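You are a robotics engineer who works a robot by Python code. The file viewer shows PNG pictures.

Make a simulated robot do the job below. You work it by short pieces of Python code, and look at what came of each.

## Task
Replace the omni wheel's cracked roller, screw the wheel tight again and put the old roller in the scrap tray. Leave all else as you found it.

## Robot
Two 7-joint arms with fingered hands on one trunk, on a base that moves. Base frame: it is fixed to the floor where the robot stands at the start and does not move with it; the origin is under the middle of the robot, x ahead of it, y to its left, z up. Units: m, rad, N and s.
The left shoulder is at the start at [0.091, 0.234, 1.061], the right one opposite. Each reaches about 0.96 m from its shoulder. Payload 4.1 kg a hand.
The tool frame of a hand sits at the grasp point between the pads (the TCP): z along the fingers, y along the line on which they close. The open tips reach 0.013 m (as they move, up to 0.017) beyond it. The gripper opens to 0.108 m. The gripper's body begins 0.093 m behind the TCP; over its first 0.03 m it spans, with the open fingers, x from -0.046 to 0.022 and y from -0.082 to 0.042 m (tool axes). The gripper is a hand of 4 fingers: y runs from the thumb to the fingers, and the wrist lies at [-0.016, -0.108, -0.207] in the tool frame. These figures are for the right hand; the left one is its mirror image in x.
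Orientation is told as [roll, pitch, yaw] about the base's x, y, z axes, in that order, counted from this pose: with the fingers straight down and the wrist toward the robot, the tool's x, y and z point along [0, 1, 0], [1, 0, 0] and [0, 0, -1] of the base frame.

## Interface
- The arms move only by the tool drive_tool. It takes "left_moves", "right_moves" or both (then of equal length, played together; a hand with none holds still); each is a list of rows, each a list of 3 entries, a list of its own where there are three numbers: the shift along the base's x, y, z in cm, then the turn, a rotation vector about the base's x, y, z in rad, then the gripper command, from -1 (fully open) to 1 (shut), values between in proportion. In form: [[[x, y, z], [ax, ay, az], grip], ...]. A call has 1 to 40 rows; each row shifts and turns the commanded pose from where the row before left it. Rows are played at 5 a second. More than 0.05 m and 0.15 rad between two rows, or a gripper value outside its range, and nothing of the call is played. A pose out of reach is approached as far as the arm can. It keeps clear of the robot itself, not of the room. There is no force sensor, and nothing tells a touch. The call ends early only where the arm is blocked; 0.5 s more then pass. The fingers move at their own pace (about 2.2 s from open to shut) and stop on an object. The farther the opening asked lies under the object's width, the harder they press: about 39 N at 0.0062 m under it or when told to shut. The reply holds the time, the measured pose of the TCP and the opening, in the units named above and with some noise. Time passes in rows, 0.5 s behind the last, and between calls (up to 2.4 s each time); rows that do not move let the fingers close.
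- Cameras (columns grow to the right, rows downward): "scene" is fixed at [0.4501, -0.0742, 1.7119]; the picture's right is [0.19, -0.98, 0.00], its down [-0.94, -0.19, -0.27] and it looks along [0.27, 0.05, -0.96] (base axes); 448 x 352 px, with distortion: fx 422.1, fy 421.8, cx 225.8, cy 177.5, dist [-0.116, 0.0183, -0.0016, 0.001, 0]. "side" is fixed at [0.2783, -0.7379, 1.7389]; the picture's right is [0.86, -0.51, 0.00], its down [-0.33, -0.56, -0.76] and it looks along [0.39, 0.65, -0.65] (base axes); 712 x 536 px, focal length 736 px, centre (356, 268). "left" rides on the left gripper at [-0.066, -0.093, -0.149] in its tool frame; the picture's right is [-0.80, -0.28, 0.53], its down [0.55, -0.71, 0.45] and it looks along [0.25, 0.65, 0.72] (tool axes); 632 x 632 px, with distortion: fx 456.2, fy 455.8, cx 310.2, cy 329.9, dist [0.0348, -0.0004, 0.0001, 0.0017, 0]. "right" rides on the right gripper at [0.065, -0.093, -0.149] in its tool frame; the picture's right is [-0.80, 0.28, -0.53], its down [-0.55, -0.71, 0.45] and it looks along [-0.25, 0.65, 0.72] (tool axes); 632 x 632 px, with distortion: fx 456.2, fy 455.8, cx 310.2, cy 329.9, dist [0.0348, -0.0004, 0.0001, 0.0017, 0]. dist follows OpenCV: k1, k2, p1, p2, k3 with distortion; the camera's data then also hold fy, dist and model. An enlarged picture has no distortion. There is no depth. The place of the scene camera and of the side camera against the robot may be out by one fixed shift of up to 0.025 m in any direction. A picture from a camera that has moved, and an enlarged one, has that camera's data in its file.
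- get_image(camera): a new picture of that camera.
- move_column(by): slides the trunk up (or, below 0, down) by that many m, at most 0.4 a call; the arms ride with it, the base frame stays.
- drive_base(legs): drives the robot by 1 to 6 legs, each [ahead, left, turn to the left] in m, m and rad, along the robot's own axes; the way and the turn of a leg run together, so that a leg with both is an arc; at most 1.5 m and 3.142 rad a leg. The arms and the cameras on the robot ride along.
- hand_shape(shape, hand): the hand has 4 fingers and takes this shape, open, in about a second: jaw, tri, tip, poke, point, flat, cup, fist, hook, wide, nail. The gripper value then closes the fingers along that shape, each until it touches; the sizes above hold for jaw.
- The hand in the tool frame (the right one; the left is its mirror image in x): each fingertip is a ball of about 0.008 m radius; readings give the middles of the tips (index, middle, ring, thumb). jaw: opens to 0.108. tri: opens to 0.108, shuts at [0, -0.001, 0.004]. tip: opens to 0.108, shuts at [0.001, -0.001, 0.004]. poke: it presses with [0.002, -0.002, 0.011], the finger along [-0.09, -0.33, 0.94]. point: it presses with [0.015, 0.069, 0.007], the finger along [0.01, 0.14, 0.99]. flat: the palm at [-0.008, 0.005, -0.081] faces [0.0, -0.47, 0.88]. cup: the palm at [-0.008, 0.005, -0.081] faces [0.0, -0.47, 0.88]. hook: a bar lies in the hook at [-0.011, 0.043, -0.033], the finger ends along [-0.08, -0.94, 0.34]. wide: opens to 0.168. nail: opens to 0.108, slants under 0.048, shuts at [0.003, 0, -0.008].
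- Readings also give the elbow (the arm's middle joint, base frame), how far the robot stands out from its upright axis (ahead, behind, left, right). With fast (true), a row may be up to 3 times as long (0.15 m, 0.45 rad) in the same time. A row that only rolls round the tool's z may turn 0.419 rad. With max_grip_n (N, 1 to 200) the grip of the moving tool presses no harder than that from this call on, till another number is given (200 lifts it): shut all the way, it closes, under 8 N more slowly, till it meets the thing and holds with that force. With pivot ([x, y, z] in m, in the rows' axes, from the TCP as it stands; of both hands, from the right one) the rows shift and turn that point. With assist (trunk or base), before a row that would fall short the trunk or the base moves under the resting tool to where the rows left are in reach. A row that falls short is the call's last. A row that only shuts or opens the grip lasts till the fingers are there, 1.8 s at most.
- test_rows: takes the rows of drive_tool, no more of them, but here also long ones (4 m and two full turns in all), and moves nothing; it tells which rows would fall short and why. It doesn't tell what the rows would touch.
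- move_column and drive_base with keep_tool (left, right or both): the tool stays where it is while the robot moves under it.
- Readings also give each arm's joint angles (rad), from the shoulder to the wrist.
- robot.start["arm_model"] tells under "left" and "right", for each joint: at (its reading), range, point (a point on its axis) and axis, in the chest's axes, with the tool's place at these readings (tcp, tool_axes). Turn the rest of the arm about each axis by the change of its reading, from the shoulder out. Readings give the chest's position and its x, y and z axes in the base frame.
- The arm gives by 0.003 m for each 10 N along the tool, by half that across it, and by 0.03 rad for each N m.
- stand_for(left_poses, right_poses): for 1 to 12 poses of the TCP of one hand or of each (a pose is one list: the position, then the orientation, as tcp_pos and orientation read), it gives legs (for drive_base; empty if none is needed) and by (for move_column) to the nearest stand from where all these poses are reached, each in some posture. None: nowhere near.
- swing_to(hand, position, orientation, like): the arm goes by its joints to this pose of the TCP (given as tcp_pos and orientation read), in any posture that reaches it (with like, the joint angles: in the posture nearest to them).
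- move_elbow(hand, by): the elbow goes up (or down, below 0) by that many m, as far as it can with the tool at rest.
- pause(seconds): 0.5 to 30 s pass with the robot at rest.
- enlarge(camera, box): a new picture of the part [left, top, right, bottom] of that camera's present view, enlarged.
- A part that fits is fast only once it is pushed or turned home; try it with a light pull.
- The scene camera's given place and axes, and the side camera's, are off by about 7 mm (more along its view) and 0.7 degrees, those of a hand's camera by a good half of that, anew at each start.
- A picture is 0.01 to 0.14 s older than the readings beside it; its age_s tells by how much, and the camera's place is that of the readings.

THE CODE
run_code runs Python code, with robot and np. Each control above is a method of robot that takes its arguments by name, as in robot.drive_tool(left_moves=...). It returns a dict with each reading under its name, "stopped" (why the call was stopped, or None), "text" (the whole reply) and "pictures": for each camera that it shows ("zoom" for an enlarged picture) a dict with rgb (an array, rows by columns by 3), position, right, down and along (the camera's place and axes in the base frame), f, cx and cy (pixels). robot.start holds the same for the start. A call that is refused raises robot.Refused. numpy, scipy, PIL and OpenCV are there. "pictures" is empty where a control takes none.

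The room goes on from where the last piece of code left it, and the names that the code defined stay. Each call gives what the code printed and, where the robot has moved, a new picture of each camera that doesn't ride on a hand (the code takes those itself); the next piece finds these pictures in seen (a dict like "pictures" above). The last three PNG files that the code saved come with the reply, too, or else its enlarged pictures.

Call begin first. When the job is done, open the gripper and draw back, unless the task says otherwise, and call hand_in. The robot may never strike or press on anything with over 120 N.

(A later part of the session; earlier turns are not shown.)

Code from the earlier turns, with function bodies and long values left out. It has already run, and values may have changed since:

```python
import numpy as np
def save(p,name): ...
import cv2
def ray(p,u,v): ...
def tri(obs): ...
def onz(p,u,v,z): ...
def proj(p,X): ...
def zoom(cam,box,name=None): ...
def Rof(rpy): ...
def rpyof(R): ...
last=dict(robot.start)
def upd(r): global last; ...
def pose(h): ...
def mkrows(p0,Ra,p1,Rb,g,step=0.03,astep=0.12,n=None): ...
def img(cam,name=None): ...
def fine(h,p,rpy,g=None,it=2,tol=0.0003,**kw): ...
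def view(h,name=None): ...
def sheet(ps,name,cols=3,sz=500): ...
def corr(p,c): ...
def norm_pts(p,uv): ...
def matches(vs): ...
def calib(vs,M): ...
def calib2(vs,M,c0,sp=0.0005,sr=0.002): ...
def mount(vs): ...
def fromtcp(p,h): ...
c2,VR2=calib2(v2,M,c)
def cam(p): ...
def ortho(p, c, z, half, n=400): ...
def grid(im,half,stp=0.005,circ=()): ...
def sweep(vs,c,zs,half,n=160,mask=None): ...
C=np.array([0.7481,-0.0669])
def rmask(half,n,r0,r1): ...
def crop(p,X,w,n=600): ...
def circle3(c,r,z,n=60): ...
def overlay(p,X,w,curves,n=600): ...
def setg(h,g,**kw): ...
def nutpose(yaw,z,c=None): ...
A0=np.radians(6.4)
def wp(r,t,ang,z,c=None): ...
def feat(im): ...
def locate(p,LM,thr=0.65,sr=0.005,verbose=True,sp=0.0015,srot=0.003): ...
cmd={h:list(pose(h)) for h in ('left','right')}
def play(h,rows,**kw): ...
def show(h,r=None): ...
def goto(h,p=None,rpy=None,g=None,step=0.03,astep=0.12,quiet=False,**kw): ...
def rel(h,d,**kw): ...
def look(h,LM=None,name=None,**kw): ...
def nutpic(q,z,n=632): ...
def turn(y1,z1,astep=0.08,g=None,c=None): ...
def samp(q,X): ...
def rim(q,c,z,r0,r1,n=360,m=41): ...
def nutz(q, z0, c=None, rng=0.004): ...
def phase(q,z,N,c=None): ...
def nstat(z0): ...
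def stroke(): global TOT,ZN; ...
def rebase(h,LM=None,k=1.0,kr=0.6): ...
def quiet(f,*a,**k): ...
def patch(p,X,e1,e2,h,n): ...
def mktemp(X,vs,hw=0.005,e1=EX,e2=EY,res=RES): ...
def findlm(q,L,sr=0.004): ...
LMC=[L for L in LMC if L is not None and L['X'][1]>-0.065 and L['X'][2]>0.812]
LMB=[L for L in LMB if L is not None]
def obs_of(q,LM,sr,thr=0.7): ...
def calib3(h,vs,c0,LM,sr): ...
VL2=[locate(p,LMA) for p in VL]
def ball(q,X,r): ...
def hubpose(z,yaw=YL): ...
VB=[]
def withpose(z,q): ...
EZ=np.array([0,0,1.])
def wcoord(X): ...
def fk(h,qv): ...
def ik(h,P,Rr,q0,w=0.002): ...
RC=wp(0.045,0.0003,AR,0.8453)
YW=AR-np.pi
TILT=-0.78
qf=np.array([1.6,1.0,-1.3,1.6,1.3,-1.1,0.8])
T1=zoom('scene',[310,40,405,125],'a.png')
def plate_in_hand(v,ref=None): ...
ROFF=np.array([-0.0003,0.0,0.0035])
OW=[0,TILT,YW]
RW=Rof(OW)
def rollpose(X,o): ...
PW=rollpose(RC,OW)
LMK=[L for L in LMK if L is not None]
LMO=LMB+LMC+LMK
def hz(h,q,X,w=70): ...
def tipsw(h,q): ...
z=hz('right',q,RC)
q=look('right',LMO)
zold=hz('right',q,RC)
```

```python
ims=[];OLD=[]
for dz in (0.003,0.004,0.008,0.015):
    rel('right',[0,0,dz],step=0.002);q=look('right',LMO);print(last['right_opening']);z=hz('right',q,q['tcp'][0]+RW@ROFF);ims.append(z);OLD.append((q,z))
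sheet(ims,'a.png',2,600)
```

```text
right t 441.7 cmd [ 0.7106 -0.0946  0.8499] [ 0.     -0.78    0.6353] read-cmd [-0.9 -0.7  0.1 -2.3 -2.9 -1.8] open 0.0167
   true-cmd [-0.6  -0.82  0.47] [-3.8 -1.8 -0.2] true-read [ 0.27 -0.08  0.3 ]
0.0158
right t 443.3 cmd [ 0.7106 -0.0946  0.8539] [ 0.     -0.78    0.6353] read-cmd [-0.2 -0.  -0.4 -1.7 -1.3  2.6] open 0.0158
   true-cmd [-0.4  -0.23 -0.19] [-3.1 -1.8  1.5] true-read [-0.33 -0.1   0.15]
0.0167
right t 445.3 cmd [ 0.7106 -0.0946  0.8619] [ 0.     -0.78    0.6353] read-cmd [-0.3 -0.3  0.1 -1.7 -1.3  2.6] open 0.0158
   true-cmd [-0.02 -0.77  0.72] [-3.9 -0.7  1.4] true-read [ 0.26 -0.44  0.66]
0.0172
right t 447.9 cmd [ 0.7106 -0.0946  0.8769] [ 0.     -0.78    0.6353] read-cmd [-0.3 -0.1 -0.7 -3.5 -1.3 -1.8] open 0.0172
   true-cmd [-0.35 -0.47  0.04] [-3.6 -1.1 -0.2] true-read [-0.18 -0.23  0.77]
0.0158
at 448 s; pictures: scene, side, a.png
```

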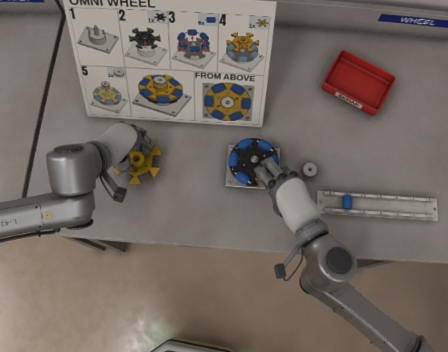

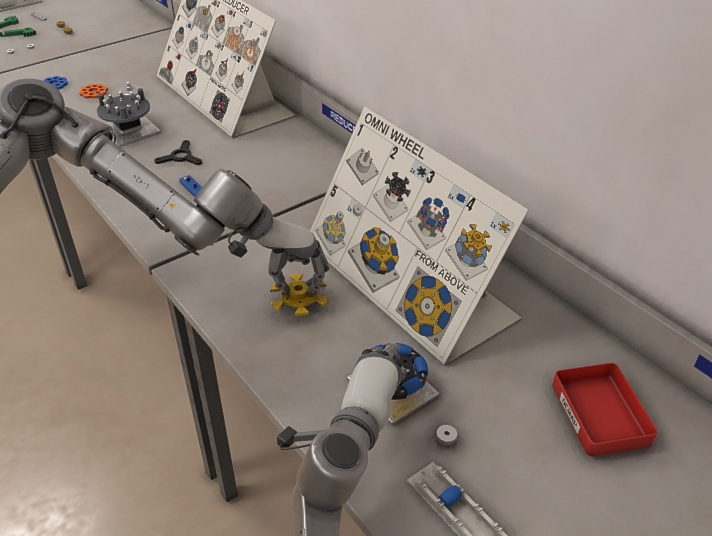

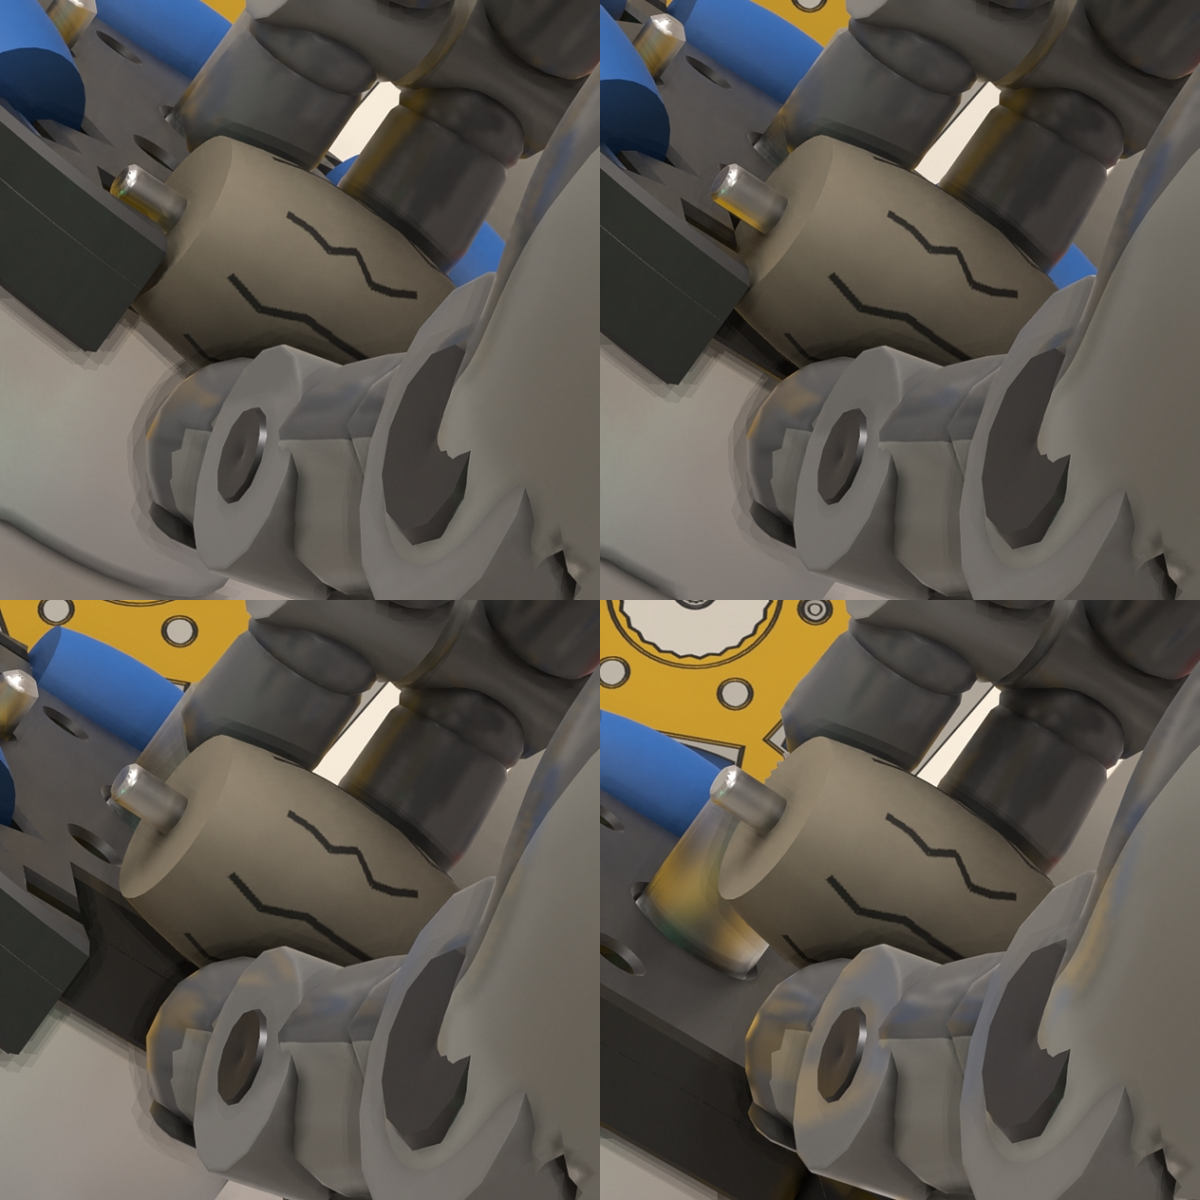

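```python
SH=np.array([*C,0.8818])-np.array([0.7414,-0.0787,0.8698])
rimpx=[(158,46),(381,153),(305,294),(80,182)]
TR=np.array([onz(T1,u,v,0.828-SH[2])+SH for u,v in rimpx]);print(TR,TR.mean(0))
def poly(Pn,n=20): return np.vstack([np.linspace(Pn[i],Pn[(i+1)%len(Pn)],n) for i in range(len(Pn))])
lo=TR.copy();lo[:,2]=0.80
sheet([overlay(q,TR.mean(0),260,[poly(TR),poly(lo)]) for q in (VR2[3],VL2[5],VL2[0],VR2[4])],'a.png',2,500)
goto('right',cmd['right'][0]+[0,0,0.04],OW)
```

```text
[[ 1.0836 -0.2299  0.828 ]
 [ 1.0366 -0.3699  0.828 ]
 [ 0.9355 -0.3339  0.828 ]
 [ 0.9824 -0.1952  0.828 ]] [ 1.0095 -0.2823  0.828 ]
right t 449.3 cmd [ 0.7106 -0.0946  0.9169] [ 0.     -0.78    0.6353] read-cmd [ 1.2 -0.9 -0.5 -4.  -0.5  0.2] open 0.0155
at 449 s; pictures: scene, side, a.png
```

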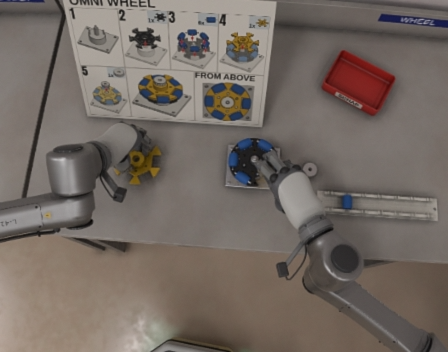

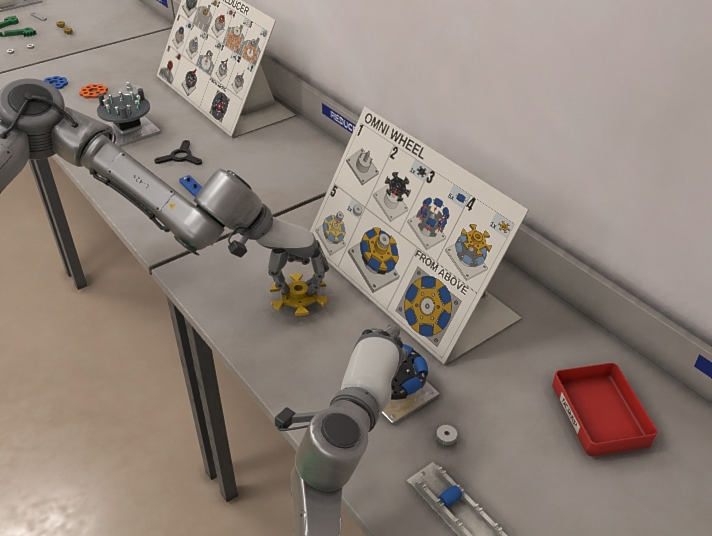

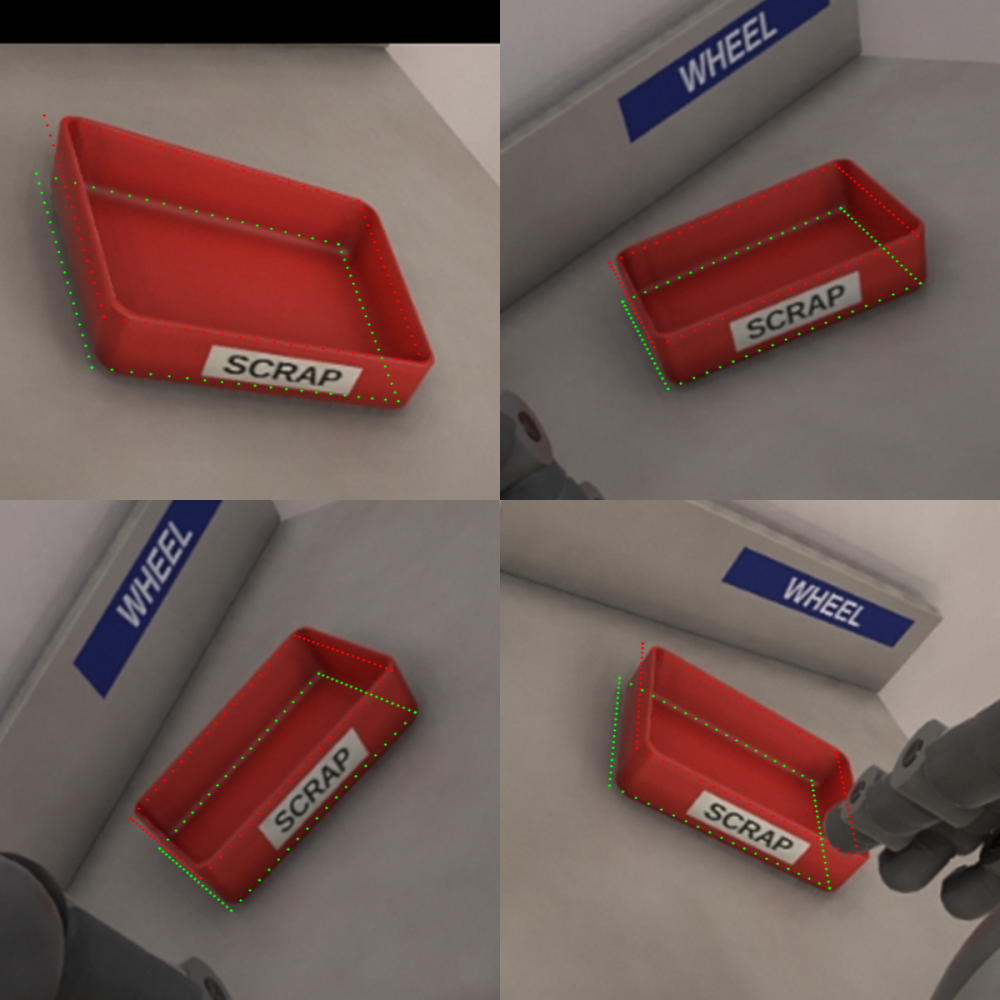

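```python
TC=np.array([1.010,-0.287])
qc=np.array(last['right_joint angles'])
for pit in (0,-0.15,-0.3,-0.45):
  for yw in (-0.32,0.0,0.3):
    P=np.array([*TC,0.818]);print(pit,yw,*ik('right',P,Rof([0,pit,yw]),qf))
for pit in (-0.1,-0.25,-0.4):
    rows=mkrows(*cmd['right'],[0.80,-0.25,0.93],Rof([0,pit,-0.1]),1,n=2)+mkrows(np.array([0.80,-0.25,0.93]),Rof([0,pit,-0.1]),[*TC,0.87],Rof([0,pit,-0.1]),1,n=4)+[[[0,0,-2.6],[0,0,0],1]]*2
    print(pit,robot.test_rows(right_moves=rows)['text'])
```

```text
0 -0.32 [ 1.517   0.4069 -1.792   0.3672  1.562  -0.7303  0.7927] 0.07024121380070647 0.33224088299139715 [ 0.4749 -0.2498  1.0344]
0 0.0 [ 1.4854  0.446  -1.5284  0.3676  1.5693 -0.6964  0.3286] 0.0717163797032426 0.33269144553164826 [ 0.4739 -0.2647  1.0343]
0 0.3 [ 1.4547  0.4737 -1.2503  0.3673  1.5775 -0.7421 -0.1251] 0.08160101268440019 0.3324395806222357 [ 0.4726 -0.2775  1.0344]
-0.15 -0.32 [ 1.5126  0.3877 -1.958   0.3666  1.5551 -0.6076  0.9246] 0.0485538615280055 0.331706995990643 [ 0.4745 -0.2462  1.0262]
-0.15 0.0 [ 1.4698  0.4431 -1.5907  0.3678  1.566  -0.5594  0.3772] 0.04923830312340931 0.3328910518412417 [ 0.4732 -0.2661  1.0261]
-0.15 0.3 [ 1.4259  0.4791 -1.1879  0.3675  1.5785 -0.6342 -0.175 ] 0.061489125476641274 0.3325833144393036 [ 0.4713 -0.283   1.026 ]
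-0.3 -0.32 [ 1.5071  0.3612 -2.2012  0.3651  1.5439 -0.4751  1.1387] 0.02913398060236289 0.33018418978008623 [ 0.4736 -0.2427  1.0158]
-0.3 0.0 [ 1.4525  0.4381 -1.6972  0.3679  1.559  -0.4001  0.4713] 0.02898751491490362 0.3329419838993565 [ 0.4721 -0.2676  1.0158]
-0.3 0.3 [ 1.3902  0.4816 -1.095   0.3678  1.5801 -0.526  -0.2552] 0.043818803632501 0.3328477173894911 [ 0.4696 -0.2885  1.0155]
-0.45 -0.32 [ 1.4954  0.3233 -2.5611  0.3582  1.5005 -0.3415  1.503 ] 0.012846832780521525 0.004487458530811228 [ 0.4719 -0.2403  1.002 ]
-0.45 0.0 [ 1.4386  0.426  -1.9569  0.3637  1.5305 -0.1914  0.7331] 0.011820072388007271 0.32877347846379645 [ 0.4703 -0.2691  1.0022]
-0.45 0.3 [ 1.3457  0.4789 -0.9448  0.3684  1.5829 -0.4266 -0.3914] 0.029346361574914038 0.33353169804385596 [ 0.4671 -0.2938  1.0028]
-0.1 right hand would fall short: row 5, 6, 7, 8 (row 5: the arm is stretched; short by 0.009 m and 0.0 rad; no clear posture reaches the last pose from here; it does with the base 0.2 m ahead and 0.0 to the left; with assist the robot looks for a place from which the rows are in reach)
right fingertips at the last pose, as now bent (base frame): [[1.026, -0.279, 0.816], [1.024, -0.299, 0.816], [0.994, -0.313, 0.888], [0.993, -0.286, 0.813]]
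-0.25 right hand would fall short: row 6, 7, 8 (row 6: the arm is stretched; short by 0.035 m and 0.0 rad; no clear posture reaches the last pose from here; it does with the base 0.1 m ahead and 0.0 to the left; with assist the robot looks for a place from which the rows are in reach)
right fingertips at the last pose, as now bent (base frame): [[1.026, -0.279, 0.818], [1.024, -0.299, 0.818], [0.984, -0.312, 0.885], [0.994, -0.286, 0.811]]
-0.4 right hand would fall short: row 6, 7, 8 (row 6: the arm is stretched; short by 0.012 m and 0.0 rad; no clear posture reaches the last pose from here; it does with the base 0.1 m ahead and 0.0 to the left; with assist the robot looks for a place from which the rows are in reach)
right fingertips at the last pose, as now bent (base frame): [[1.026, -0.279, 0.82], [1.024, -0.299, 0.821], [0.974, -0.311, 0.881], [0.995, -0.286, 0.809]]
at 449 s; pictures: scene, side
```

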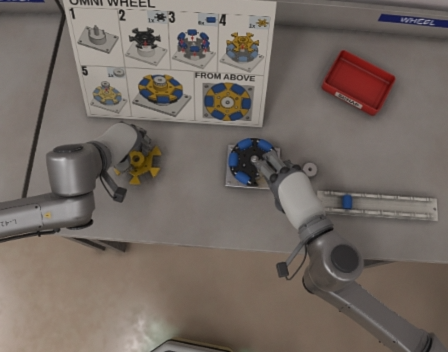

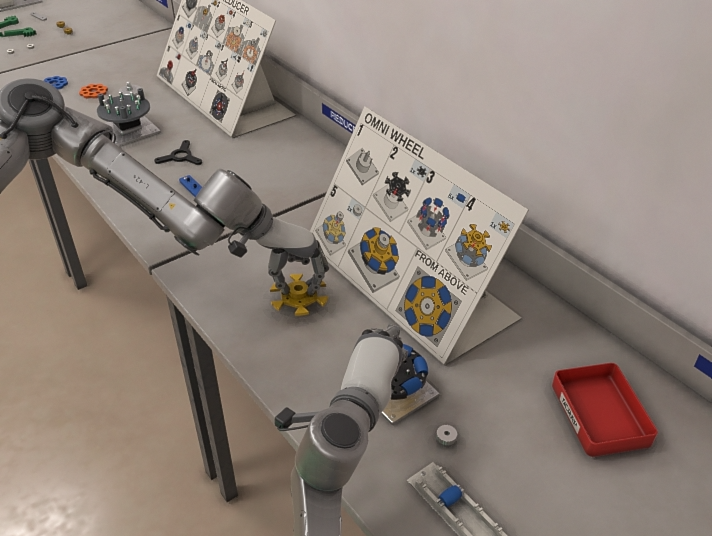

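```python
sh=np.array([0.11,0,0])
for nm,P,o in (('wheel',RC,[0,TILT,YW]),('rack+',[0.705,-0.288,0.813],[0,0,1.68]),('tray',[*TC,0.815],[0,-0.1,-0.2]),('nut-1.0',[*C,0.88],[0,0,-1.0]),('nut1.5',[*C,0.88],[0,0,1.5])):
    print(nm,*ik('right',np.array(P)-sh,Rof(o),qf))
goto('left',[0.70,0.20,0.87],step=0.01)
goto('right',[0.70,-0.26,0.93],[0,-0.2,-0.1],step=0.02,astep=0.08)
r=upd(robot.drive_base(legs=[[0.11,0,0]],keep_tool='left'));print(r['text'])
print(cmd)
```

```text
wheel [ 0.3871  0.7663 -0.6668  2.261   0.0872 -0.6595  0.7705] 5.098051047648054e-05 0.25228648705238754 [ 0.2335 -0.4787  0.7842]
rack+ [ 1.0152  1.2125 -0.8617  1.741   2.0512 -1.3076 -1.0136] 4.6788063998603834e-05 0.6995667940085231 [ 0.3145 -0.5446  1.0225]
tray [ 1.3841  0.7448 -1.435   1.0398  1.0085 -0.888   1.0483] 1.684468844549348e-05 1.0049327846509182 [ 0.4451 -0.3816  1.0358]
nut-1.0 [ 1.7164  0.6369 -1.5328  1.8572  1.3701 -1.8461  2.5214] 4.056574524997723e-05 0.1610769337369169 [ 0.4594 -0.3067  1.1432]
nut1.5 [ 1.3234  0.8795 -1.0164  1.7535  1.8114 -1.1423 -0.4059] 3.4929467618072536e-05 0.7597247842029617 [ 0.4201 -0.4315  1.0463]
left t 451.4 cmd [0.7  0.2  0.87] [ 0.   0.  -0.3] read-cmd [-1.2  0.3  2.   0.6  1.9 -2. ] open 0.0271
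right t 454.3 cmd [ 0.7  -0.26  0.93] [-0.  -0.2 -0.1] read-cmd [-0.6 -1.2 -1.3 -1.2 -1.9  3.8] open 0.0154
time: 457.8
left_tcp_pos: [0.6988, 0.2, 0.8715]
left_orientation: [0.0, 0.002, -0.302]
left_opening: 0.0266
left_shape: tri
left_fingertips: [[-0.0097, 0.0216, 0.0048], [0.0091, 0.0224, 0.0032], [0.0269, -0.0035, -0.0717], [0.001, -0.0229, 0.003]]
left_joint angles: [1.606, 1.337, -1.723, 2.33, 0.901, -0.906, 1.33]
left_elbow: [0.4265, 0.5351, 1.1652]
right_tcp_pos: [0.8104, -0.2602, 0.9284]
right_orientation: [-0.003, -0.202, -0.094]
right_opening: 0.0155
right_shape: tri
right_fingertips: [[0.0089, 0.0159, 0.0037], [-0.009, 0.0163, 0.0041], [-0.0274, -0.0054, -0.0711], [0.0001, -0.0174, 0.0043]]
right_joint angles: [1.229, 1.213, -1.147, 2.087, 0.759, -1.285, 1.368]
right_elbow: [0.4459, -0.5319, 1.0791]
trunk travel left (down, up): [-0.557, 0.383]
robot x, y, heading: [0.112, -0.0006, -0.003]
stands out: [0.75, 0.289, 0.61, 0.599]
chest position: [0.1155, 0.001, 1.0501]
chest axes: [[1.0, 0.0, -0.0041], [0.0, 1.0, 0.0], [0.0041, 0.0, 1.0]]
{'left': [array([0.7 , 0.2 , 0.87]), array([[ 0.2955,  0.9553, -0.    ],
       [ 0.9553, -0.2955,  0.    ],
       [-0.    ,  0.    , -1.    ]])], 'right': [array([ 0.7 , -0.26,  0.93]), array([[ 0.0998,  0.9752,  0.1977],
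       [ 0.995 , -0.0978, -0.0198],
       [-0.    ,  0.1987, -0.9801]])]}
at 458 s; pictures: scene, side
```

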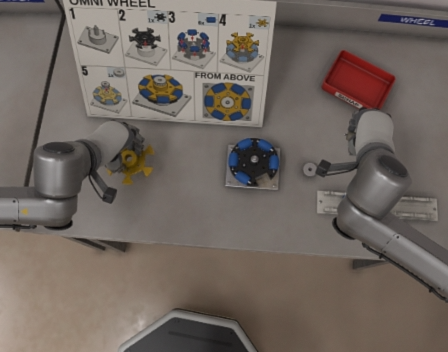

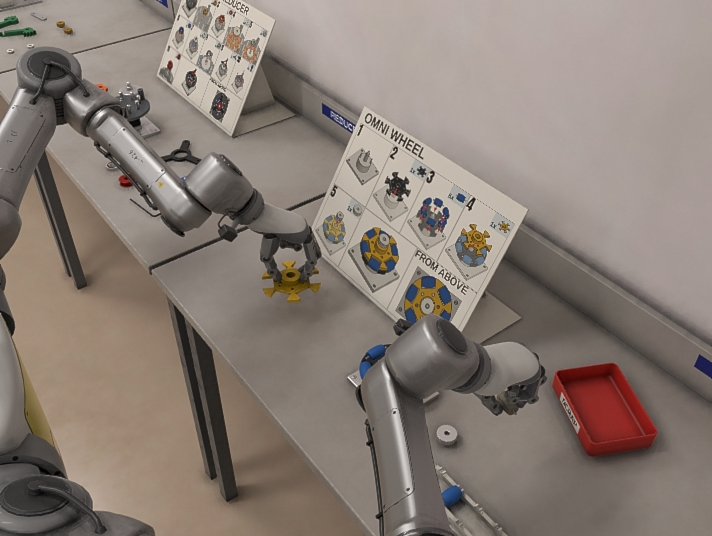

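```python
cmd['right']=list(pose('right'));cmd['left'][0]=np.array([0.6995,0.2,0.871])
OT=[0,-0.05,-0.3]
goto('right',[*TC,0.90],OT,step=0.025,astep=0.08);a=view('right')
goto('right',[*TC,0.835],OT,step=0.012);b=view('right')
sheet([a,b],'a.png',2,600);zoom('side',[535,340,675,470],'b.png');print(last['right_joint angles'])
```

```text
right t 460.9 cmd [ 1.01  -0.287  0.9  ] [ 0.   -0.05 -0.3 ] read-cmd [-0.6  0.2  3.  -2.9  0.9 -1.1] open 0.0143
right t 463.2 cmd [ 1.01  -0.287  0.835] [ 0.   -0.05 -0.3 ] read-cmd [ 0.1  0.5  1.1 -2.9  0.9 -1.1] open 0.015
[1.325, 0.681, -1.196, 0.986, 0.901, -1.086, 1.012]
at 464 s; pictures: scene, side, a.png, b.png
```

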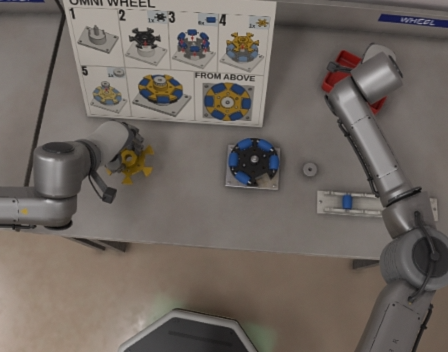

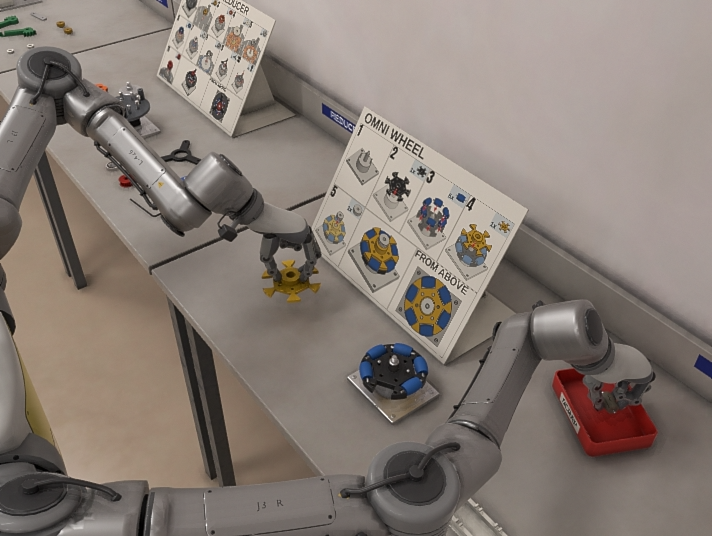

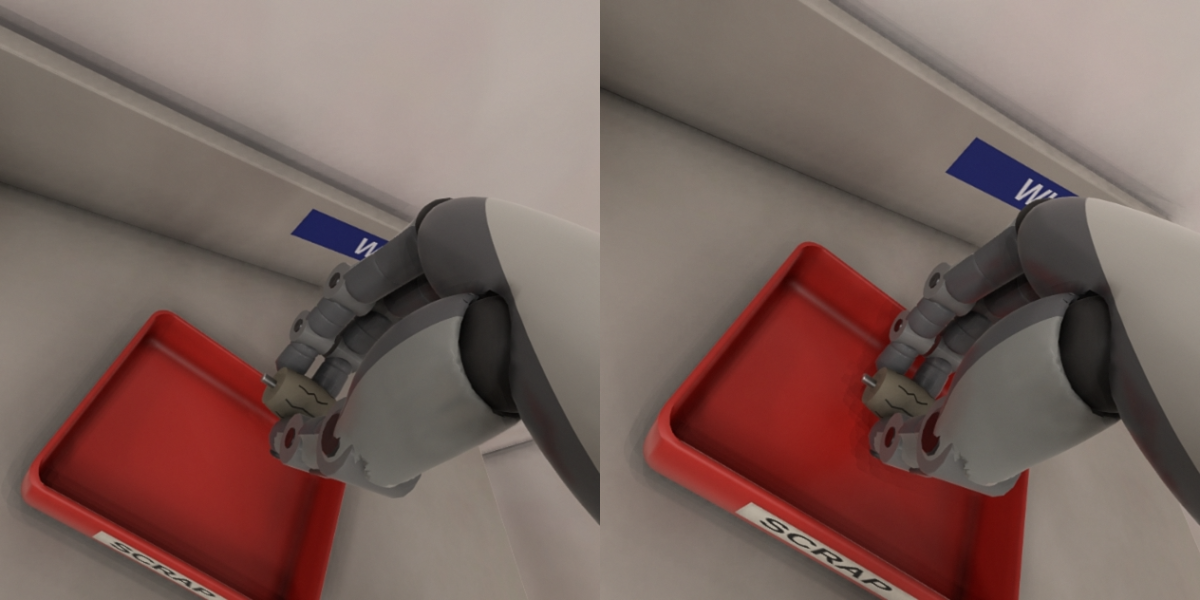

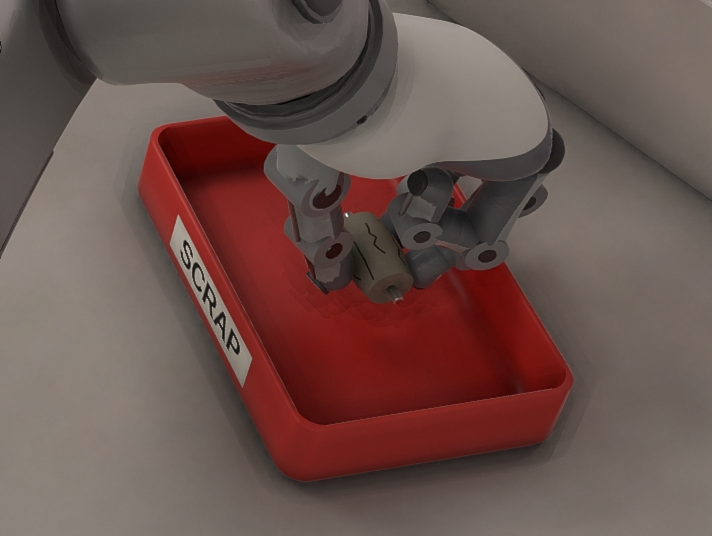

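```python
PT=np.array([TC[0]-0.008*np.cos(0.3),TC[1]+0.008*np.sin(0.3),0.835])
goto('right',PT,OT);PT[2]=0.8175
goto('right',PT,OT,step=0.004);z1=zoom('side',[535,340,675,470])
setg('right',0.42);upd(robot.pause(seconds=0.5));z2=zoom('side',[535,340,675,470]);b=view('right')
rel('right',[0,0,0.07],step=0.012);c_=view('right')
sheet([z1,z2,b,c_],'a.png',2,600)
```

```text
right t 464.6 cmd [ 1.0024 -0.2846  0.835 ] [ 0.   -0.05 -0.3 ] read-cmd [ 0.1 -0.2  0.6 -2.9  0.9 -1.1] open 0.0144
right t 466.1 cmd [ 1.0024 -0.2846  0.8175] [ 0.   -0.05 -0.3 ] read-cmd [-0.8  0.   0.7 -2.9  0.9 -1.1] open 0.0152
right t 470.3 cmd [ 1.0024 -0.2846  0.8875] [ 0.   -0.05 -0.3 ] read-cmd [ 0.4  1.3  0.3 -2.9  0.9  0.9] open 0.0314
at 471 s; pictures: scene, side, a.png
```

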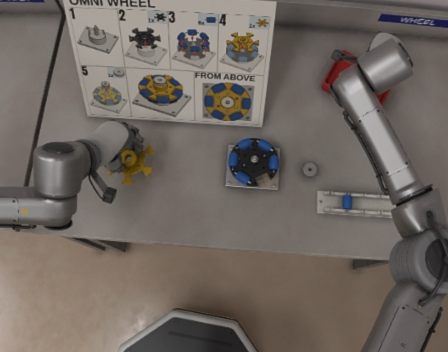

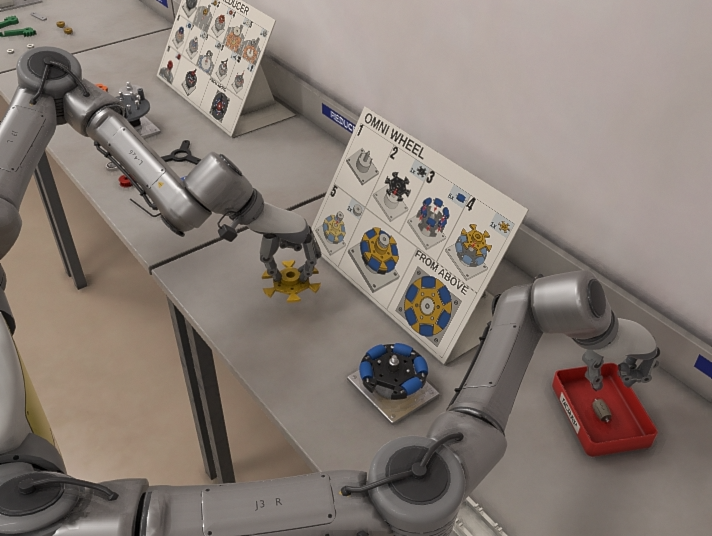

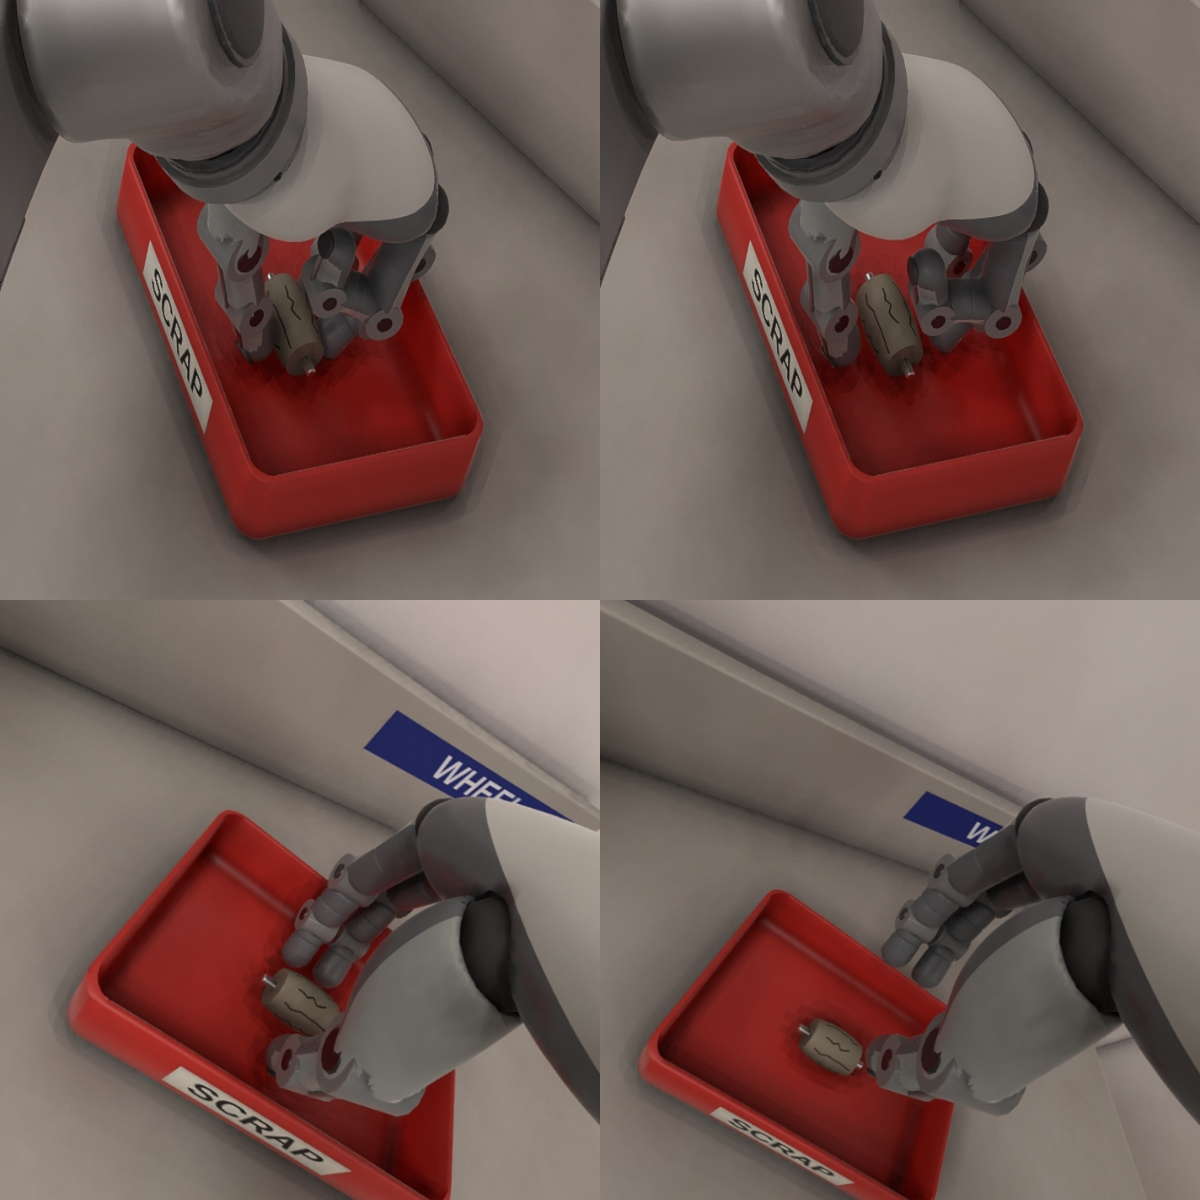

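```python
goto('right',[0.90,-0.29,0.93],[0,0,0])
r=upd(robot.drive_base(legs=[[-0.11,0,0]],keep_tool='left'));print(r['robot x, y, heading'],r['left_tcp_pos'],r['right_tcp_pos'],r['stopped'])
cmd['right']=list(pose('right'))
NR=np.array([0.6985,-0.2997,0.8006])+SH;print(NR)
VN=[];ZN_=[]
for p,o in [([0.72,-0.24,0.90],[0,0,0.3]),([0.70,-0.27,0.87],[0,0,0.9]),([0.70,-0.28,0.87],[0,-0.1,1.68]),([0.70,-0.30,0.88],[0,0,-0.3])]:
    goto('right',p,o,g=0.3);v=view('right');v['cmd']=(cmd['right'][0].copy(),cmd['right'][1].copy())
    q=locate(v,LMO);VN.append(q);ZN_.append(hz('right',q,NR,60))
sheet(VN,'a.png',2,500);sheet(ZN_,'b.png',2,632)
```

```text
right t 472.1 cmd [ 0.9  -0.29  0.93] [-0.  0. -0.] read-cmd [-0.9 -0.1  1.4  2.  -3.  -5. ] open 0.0314
[-0.002, 0.0027, -0.003] [0.6983, 0.2004, 0.8721] [0.7889, -0.2888, 0.9309] None
[ 0.7052 -0.2879  0.8126]
right t 476.7 cmd [ 0.72 -0.24  0.9 ] [0.  0.  0.3] read-cmd [ 1.6  0.1  0.  -3.2  0.1 -2. ] open 0.0364
loc n 7 med px 0.16 true-read mm [-1.0008  0.5922  0.8698] mrad [0.5692 0.4273 0.0555] true [ 0.7206 -0.2392  0.9009] [0.0047 0.0022 0.2991]
right t 478.9 cmd [ 0.7  -0.27  0.87] [0.  0.  0.9] read-cmd [ 1.1  0.3  0.8  3.8 -1.7 -2. ] open 0.0366
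loc n 23 med px 0.09 true-read mm [0.2285 1.1721 0.2534] mrad [2.0389 1.9036 0.4388] true [ 0.7012 -0.2683  0.8709] [ 0.0008 -0.0044  0.8954]
right t 481.4 cmd [ 0.7  -0.28  0.87] [ 0.   -0.1   1.68] read-cmd [1.5 1.8 0.1 9.8 2.1 5.1] open 0.0366
locate: too few
right t 485.8 cmd [ 0.7  -0.3   0.88] [ 0.   0.  -0.3] read-cmd [ 1.1 -0.3  1.4  6.  -0.8 -7. ] open 0.0366
locate: too few
at 486 s; pictures: scene, side, a.png, b.png
```

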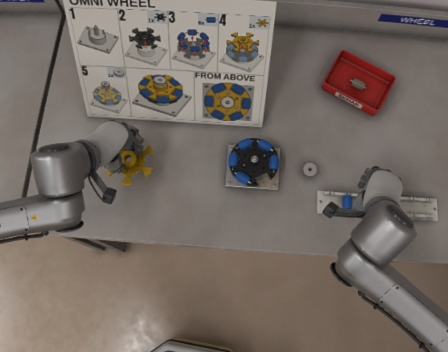

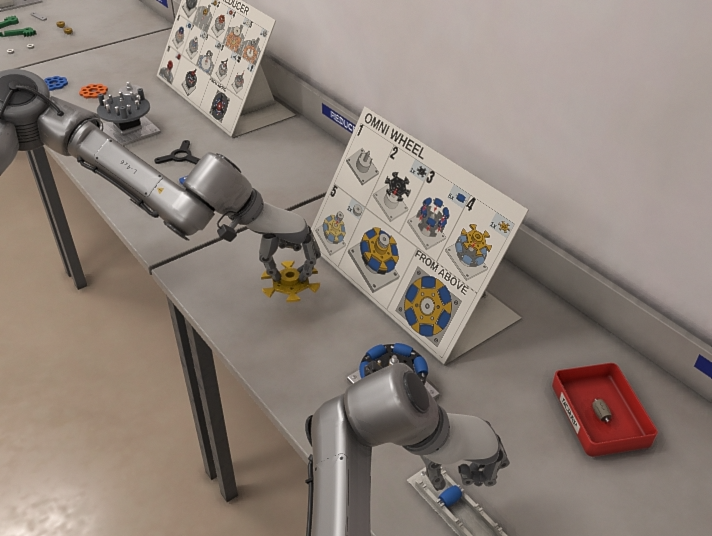

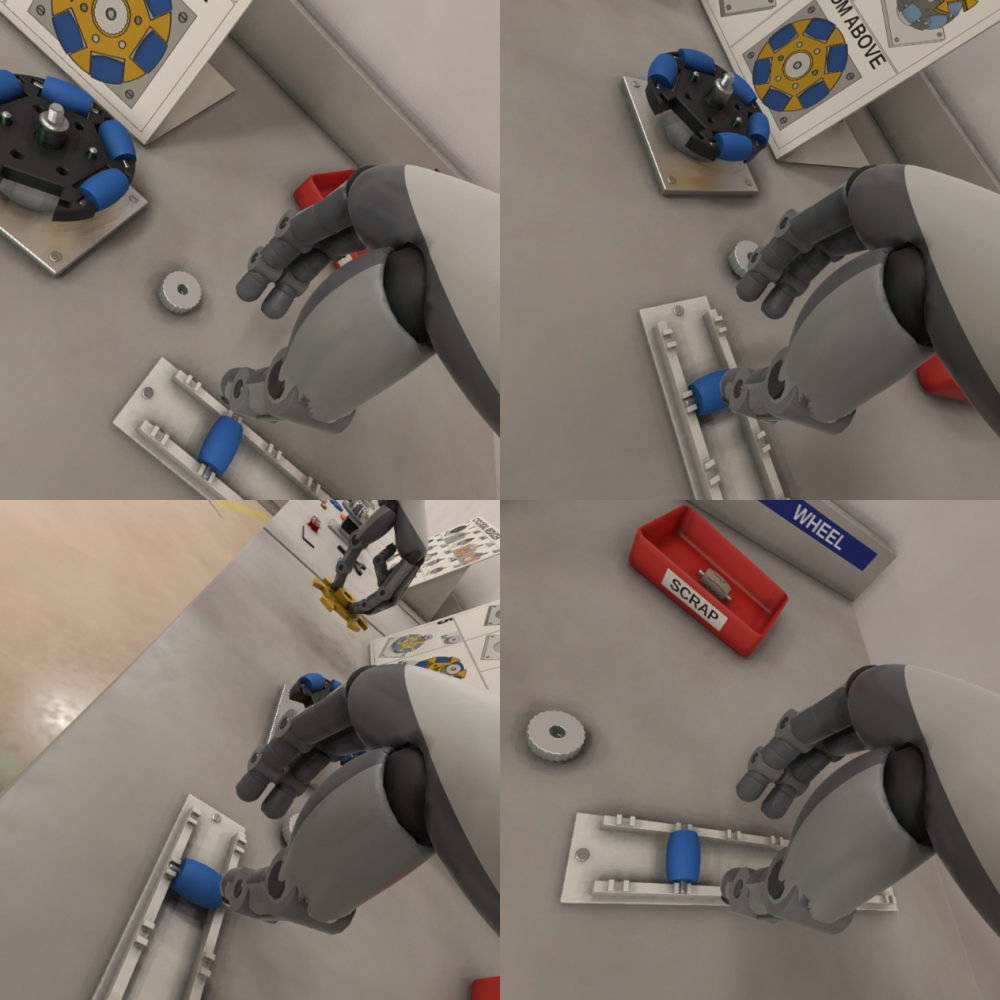

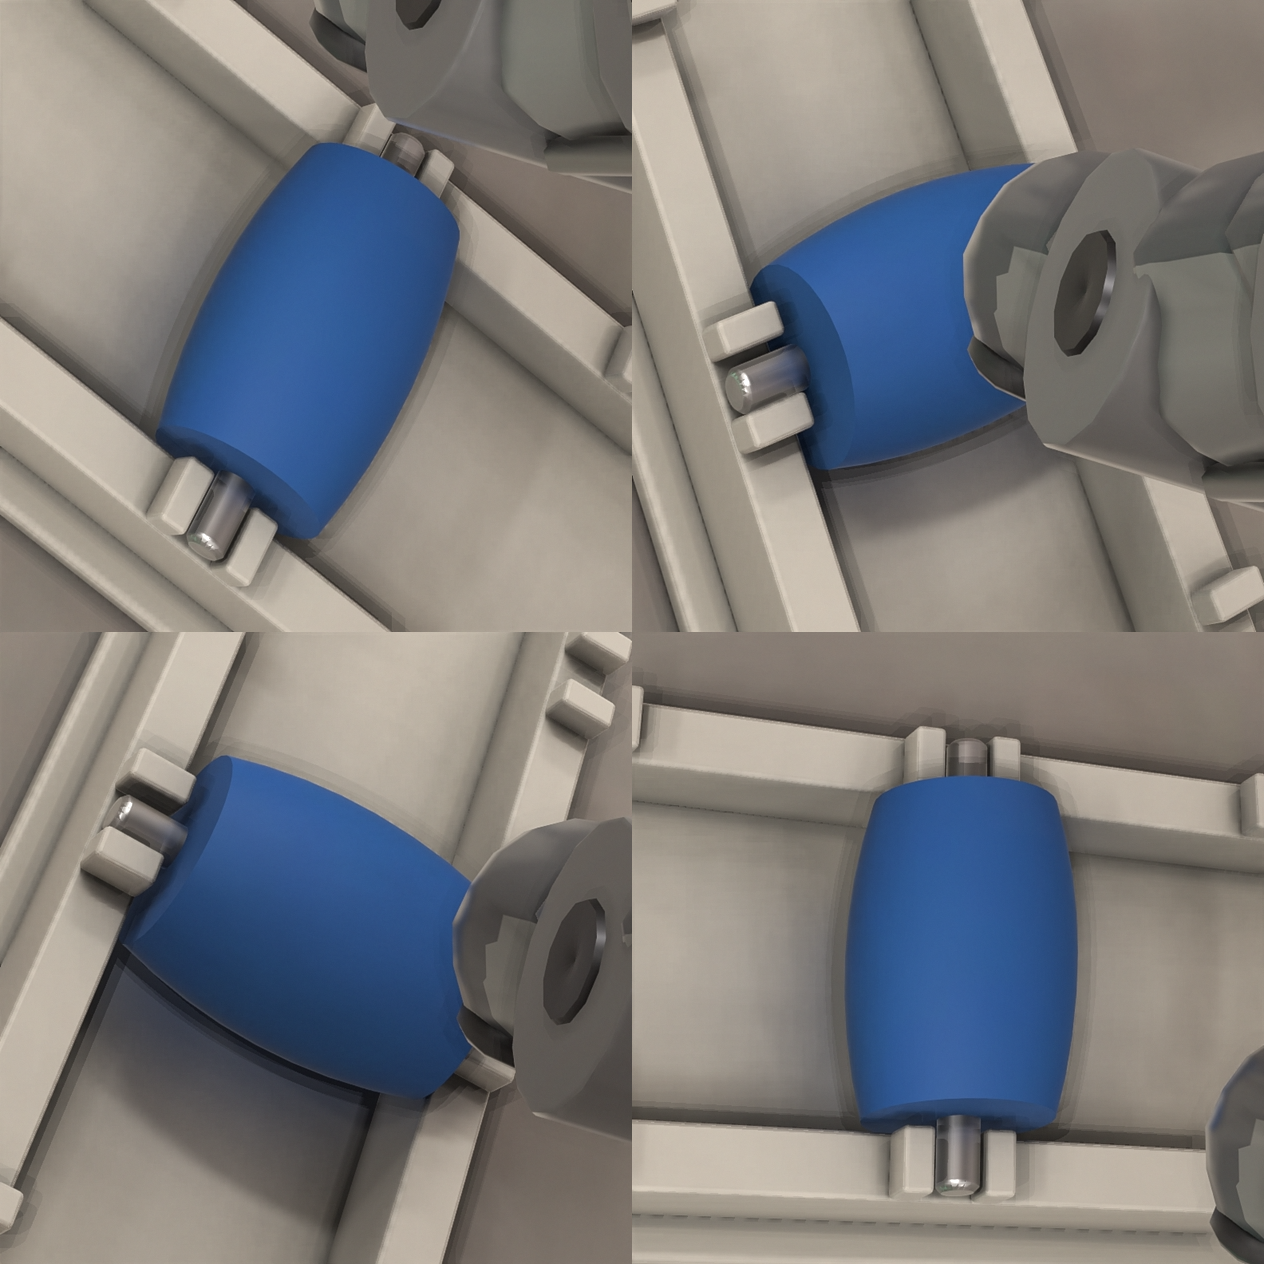

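```python
Z=ZN_
o={'axle_near':[(0,205,546),(1,738-632,390),(2,121,813-632),(3,957-632,1188-632)],
   'pegL_top_outer_in':[(0,181,533),(3,931-632,1190-632)],
   }
for k,v in o.items():
    X,e=tri([(Z[i],a,b) for i,a,b in v]);print(k,X,np.array(e)*1000)
def sweepz(vs,c,zs,half,n=200): return sweep(vs,c,zs,half,n)
ims=[grid(ortho(z,NR,0.8165,0.026,624),0.026,0.002) for z in Z]
sheet(ims,'a.png',2,624)
print(tri([(VN[0],148*1.264,392*1.264),(VN[1],(679-500)*1.264,311*1.264),(VN[2],216*1.264,(817-500)*1.264),(VN[3],(582-500)*1.264,(855-500)*1.264)]))
```

```text
axle_near [ 0.6821 -0.2899  0.816 ] [0.2991 0.6899 0.3093 0.7344]
pegL_top_outer_in [ 0.6831 -0.2897  0.8104] [0.5734 0.5734]
(array([ 0.6964, -0.2306,  0.8038]), [0.0005380627891105154, 9.354217429288013e-05, 0.0004674469798791114, 0.0005474733922684616])
at 486 s; pictures: a.png
```

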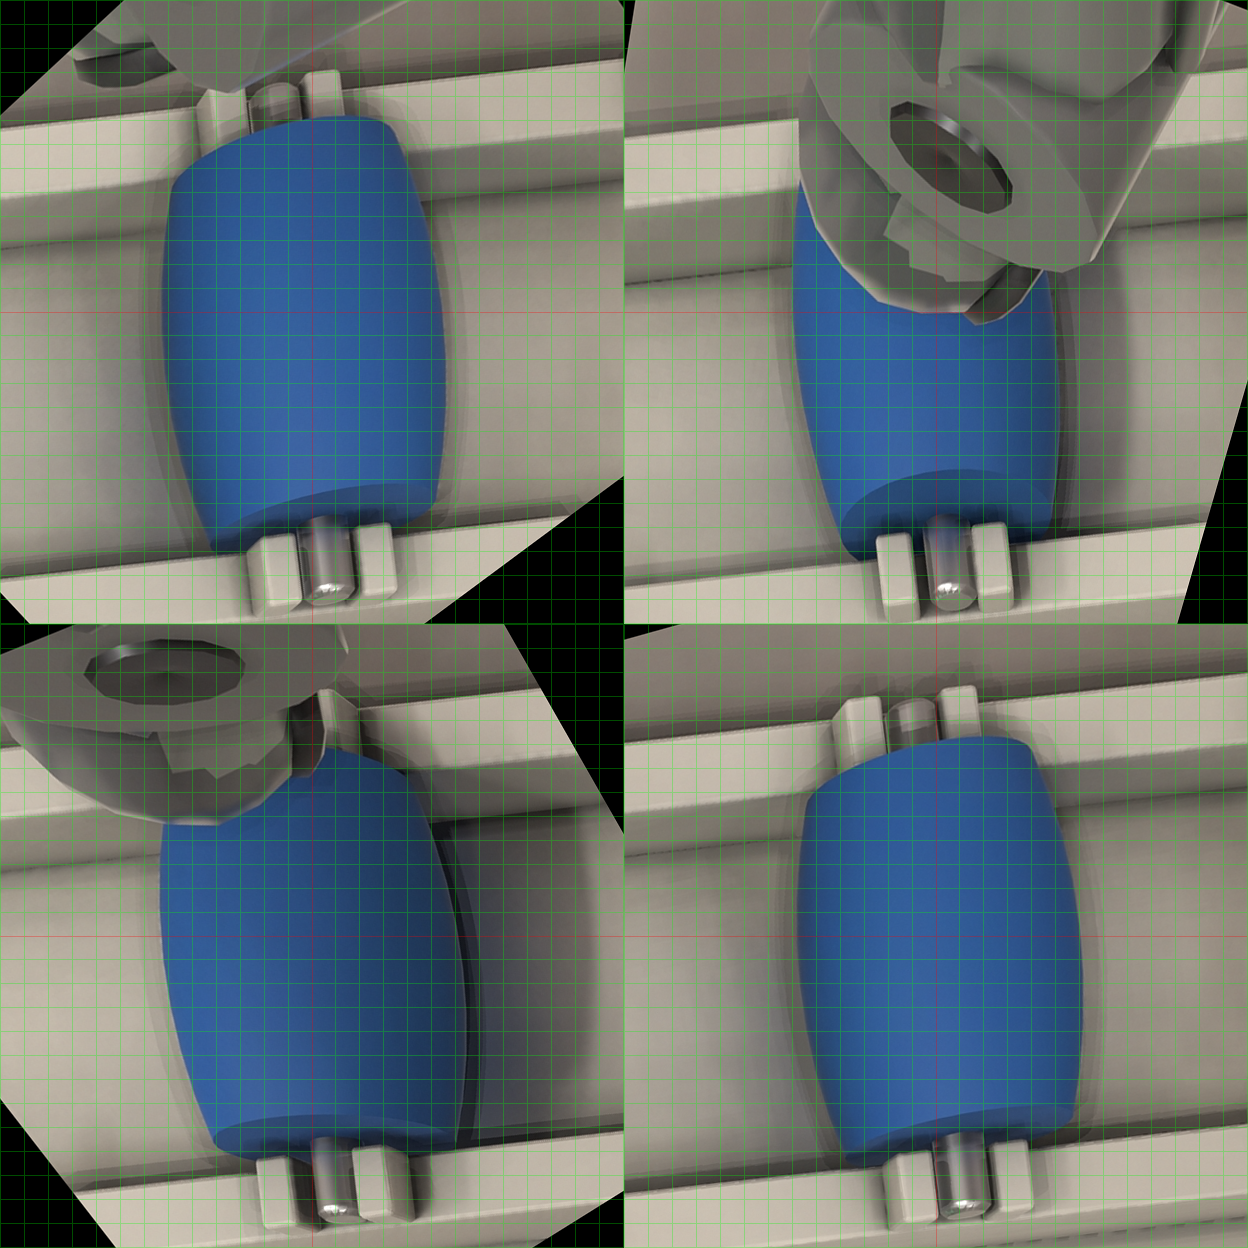

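```python
NR=np.array([0.7030,-0.2876,0.8160]);ax_r=np.array([np.cos(A0),np.sin(A0),0])
ON=[0,-0.15,A0+np.pi/2];RN=Rof(ON)
PN=rollpose(NR+[0,0,0.0012],ON);print(PN)
def roller_curves(X,a):
    a=a/np.linalg.norm(a);b=np.cross(a,EZ);b/=np.linalg.norm(b);c_=np.cross(a,b);t=np.linspace(0,2*np.pi,40)[:,None]
    ring=lambda s,r:X+s*a+r*(b*np.cos(t)+c_*np.sin(t))
    return [np.vstack([ring(s,0.002) for s in (-0.021,0.021)]),np.vstack([ring(s,0.0089) for s in (-0.015,0.015)]),ring(0,0.011)]
def draw(z,curves):
    im=np.asarray(z['rgb']).astype(np.uint8).copy();cols=[(255,0,0),(0,255,0),(255,0,255),(0,255,255),(255,255,255),(255,128,0)]
    for i,cv in enumerate(curves):
        for p in proj(z,cv): cv2.circle(im,tuple(int(round(x*16)) for x in p),20,cols[i%6],-1,cv2.LINE_AA,4)
    return im
cmd['right'][0]=cmd['right'][0]+np.array([0.001,0.0007,0.0008])
goto('right',PN+[0,0,0.05],ON,g=0.38,astep=0.1)
goto('right',PN+[0,0,0.02],ON,step=0.008)
v=view('right');q=cam(v);z1=hz('right',q,NR,75)
d=dict(v);d['tcp']=tuple(cmd['right']);qc_=cam(d)
sheet([draw(z1,roller_curves(NR,ax_r)),draw(withpose(z1,qc_),roller_curves(NR,ax_r))],'a.png',2,632);print(last['right_opening'],last['right_fingertips'])
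```

```text
[ 0.7028 -0.2882  0.8207]
right t 490.9 cmd [ 0.7028 -0.2882  0.8707] [ 0.     -0.15    1.6825] read-cmd [ 1.1 -0.2 -0.3  5.   0.6  3.5] open 0.0339
right t 492.4 cmd [ 0.7028 -0.2882  0.8407] [ 0.     -0.15    1.6825] read-cmd [-0.4  1.4  0.3  2.8  2.3  1.8] open 0.0339
0.0339 [[0.0088, 0.0244, 0.0038], [-0.0092, 0.0236, 0.0039], [-0.0262, -0.0061, -0.0602], [-0.0022, -0.0243, 0.0025]]
at 493 s; pictures: scene, side, a.png
```

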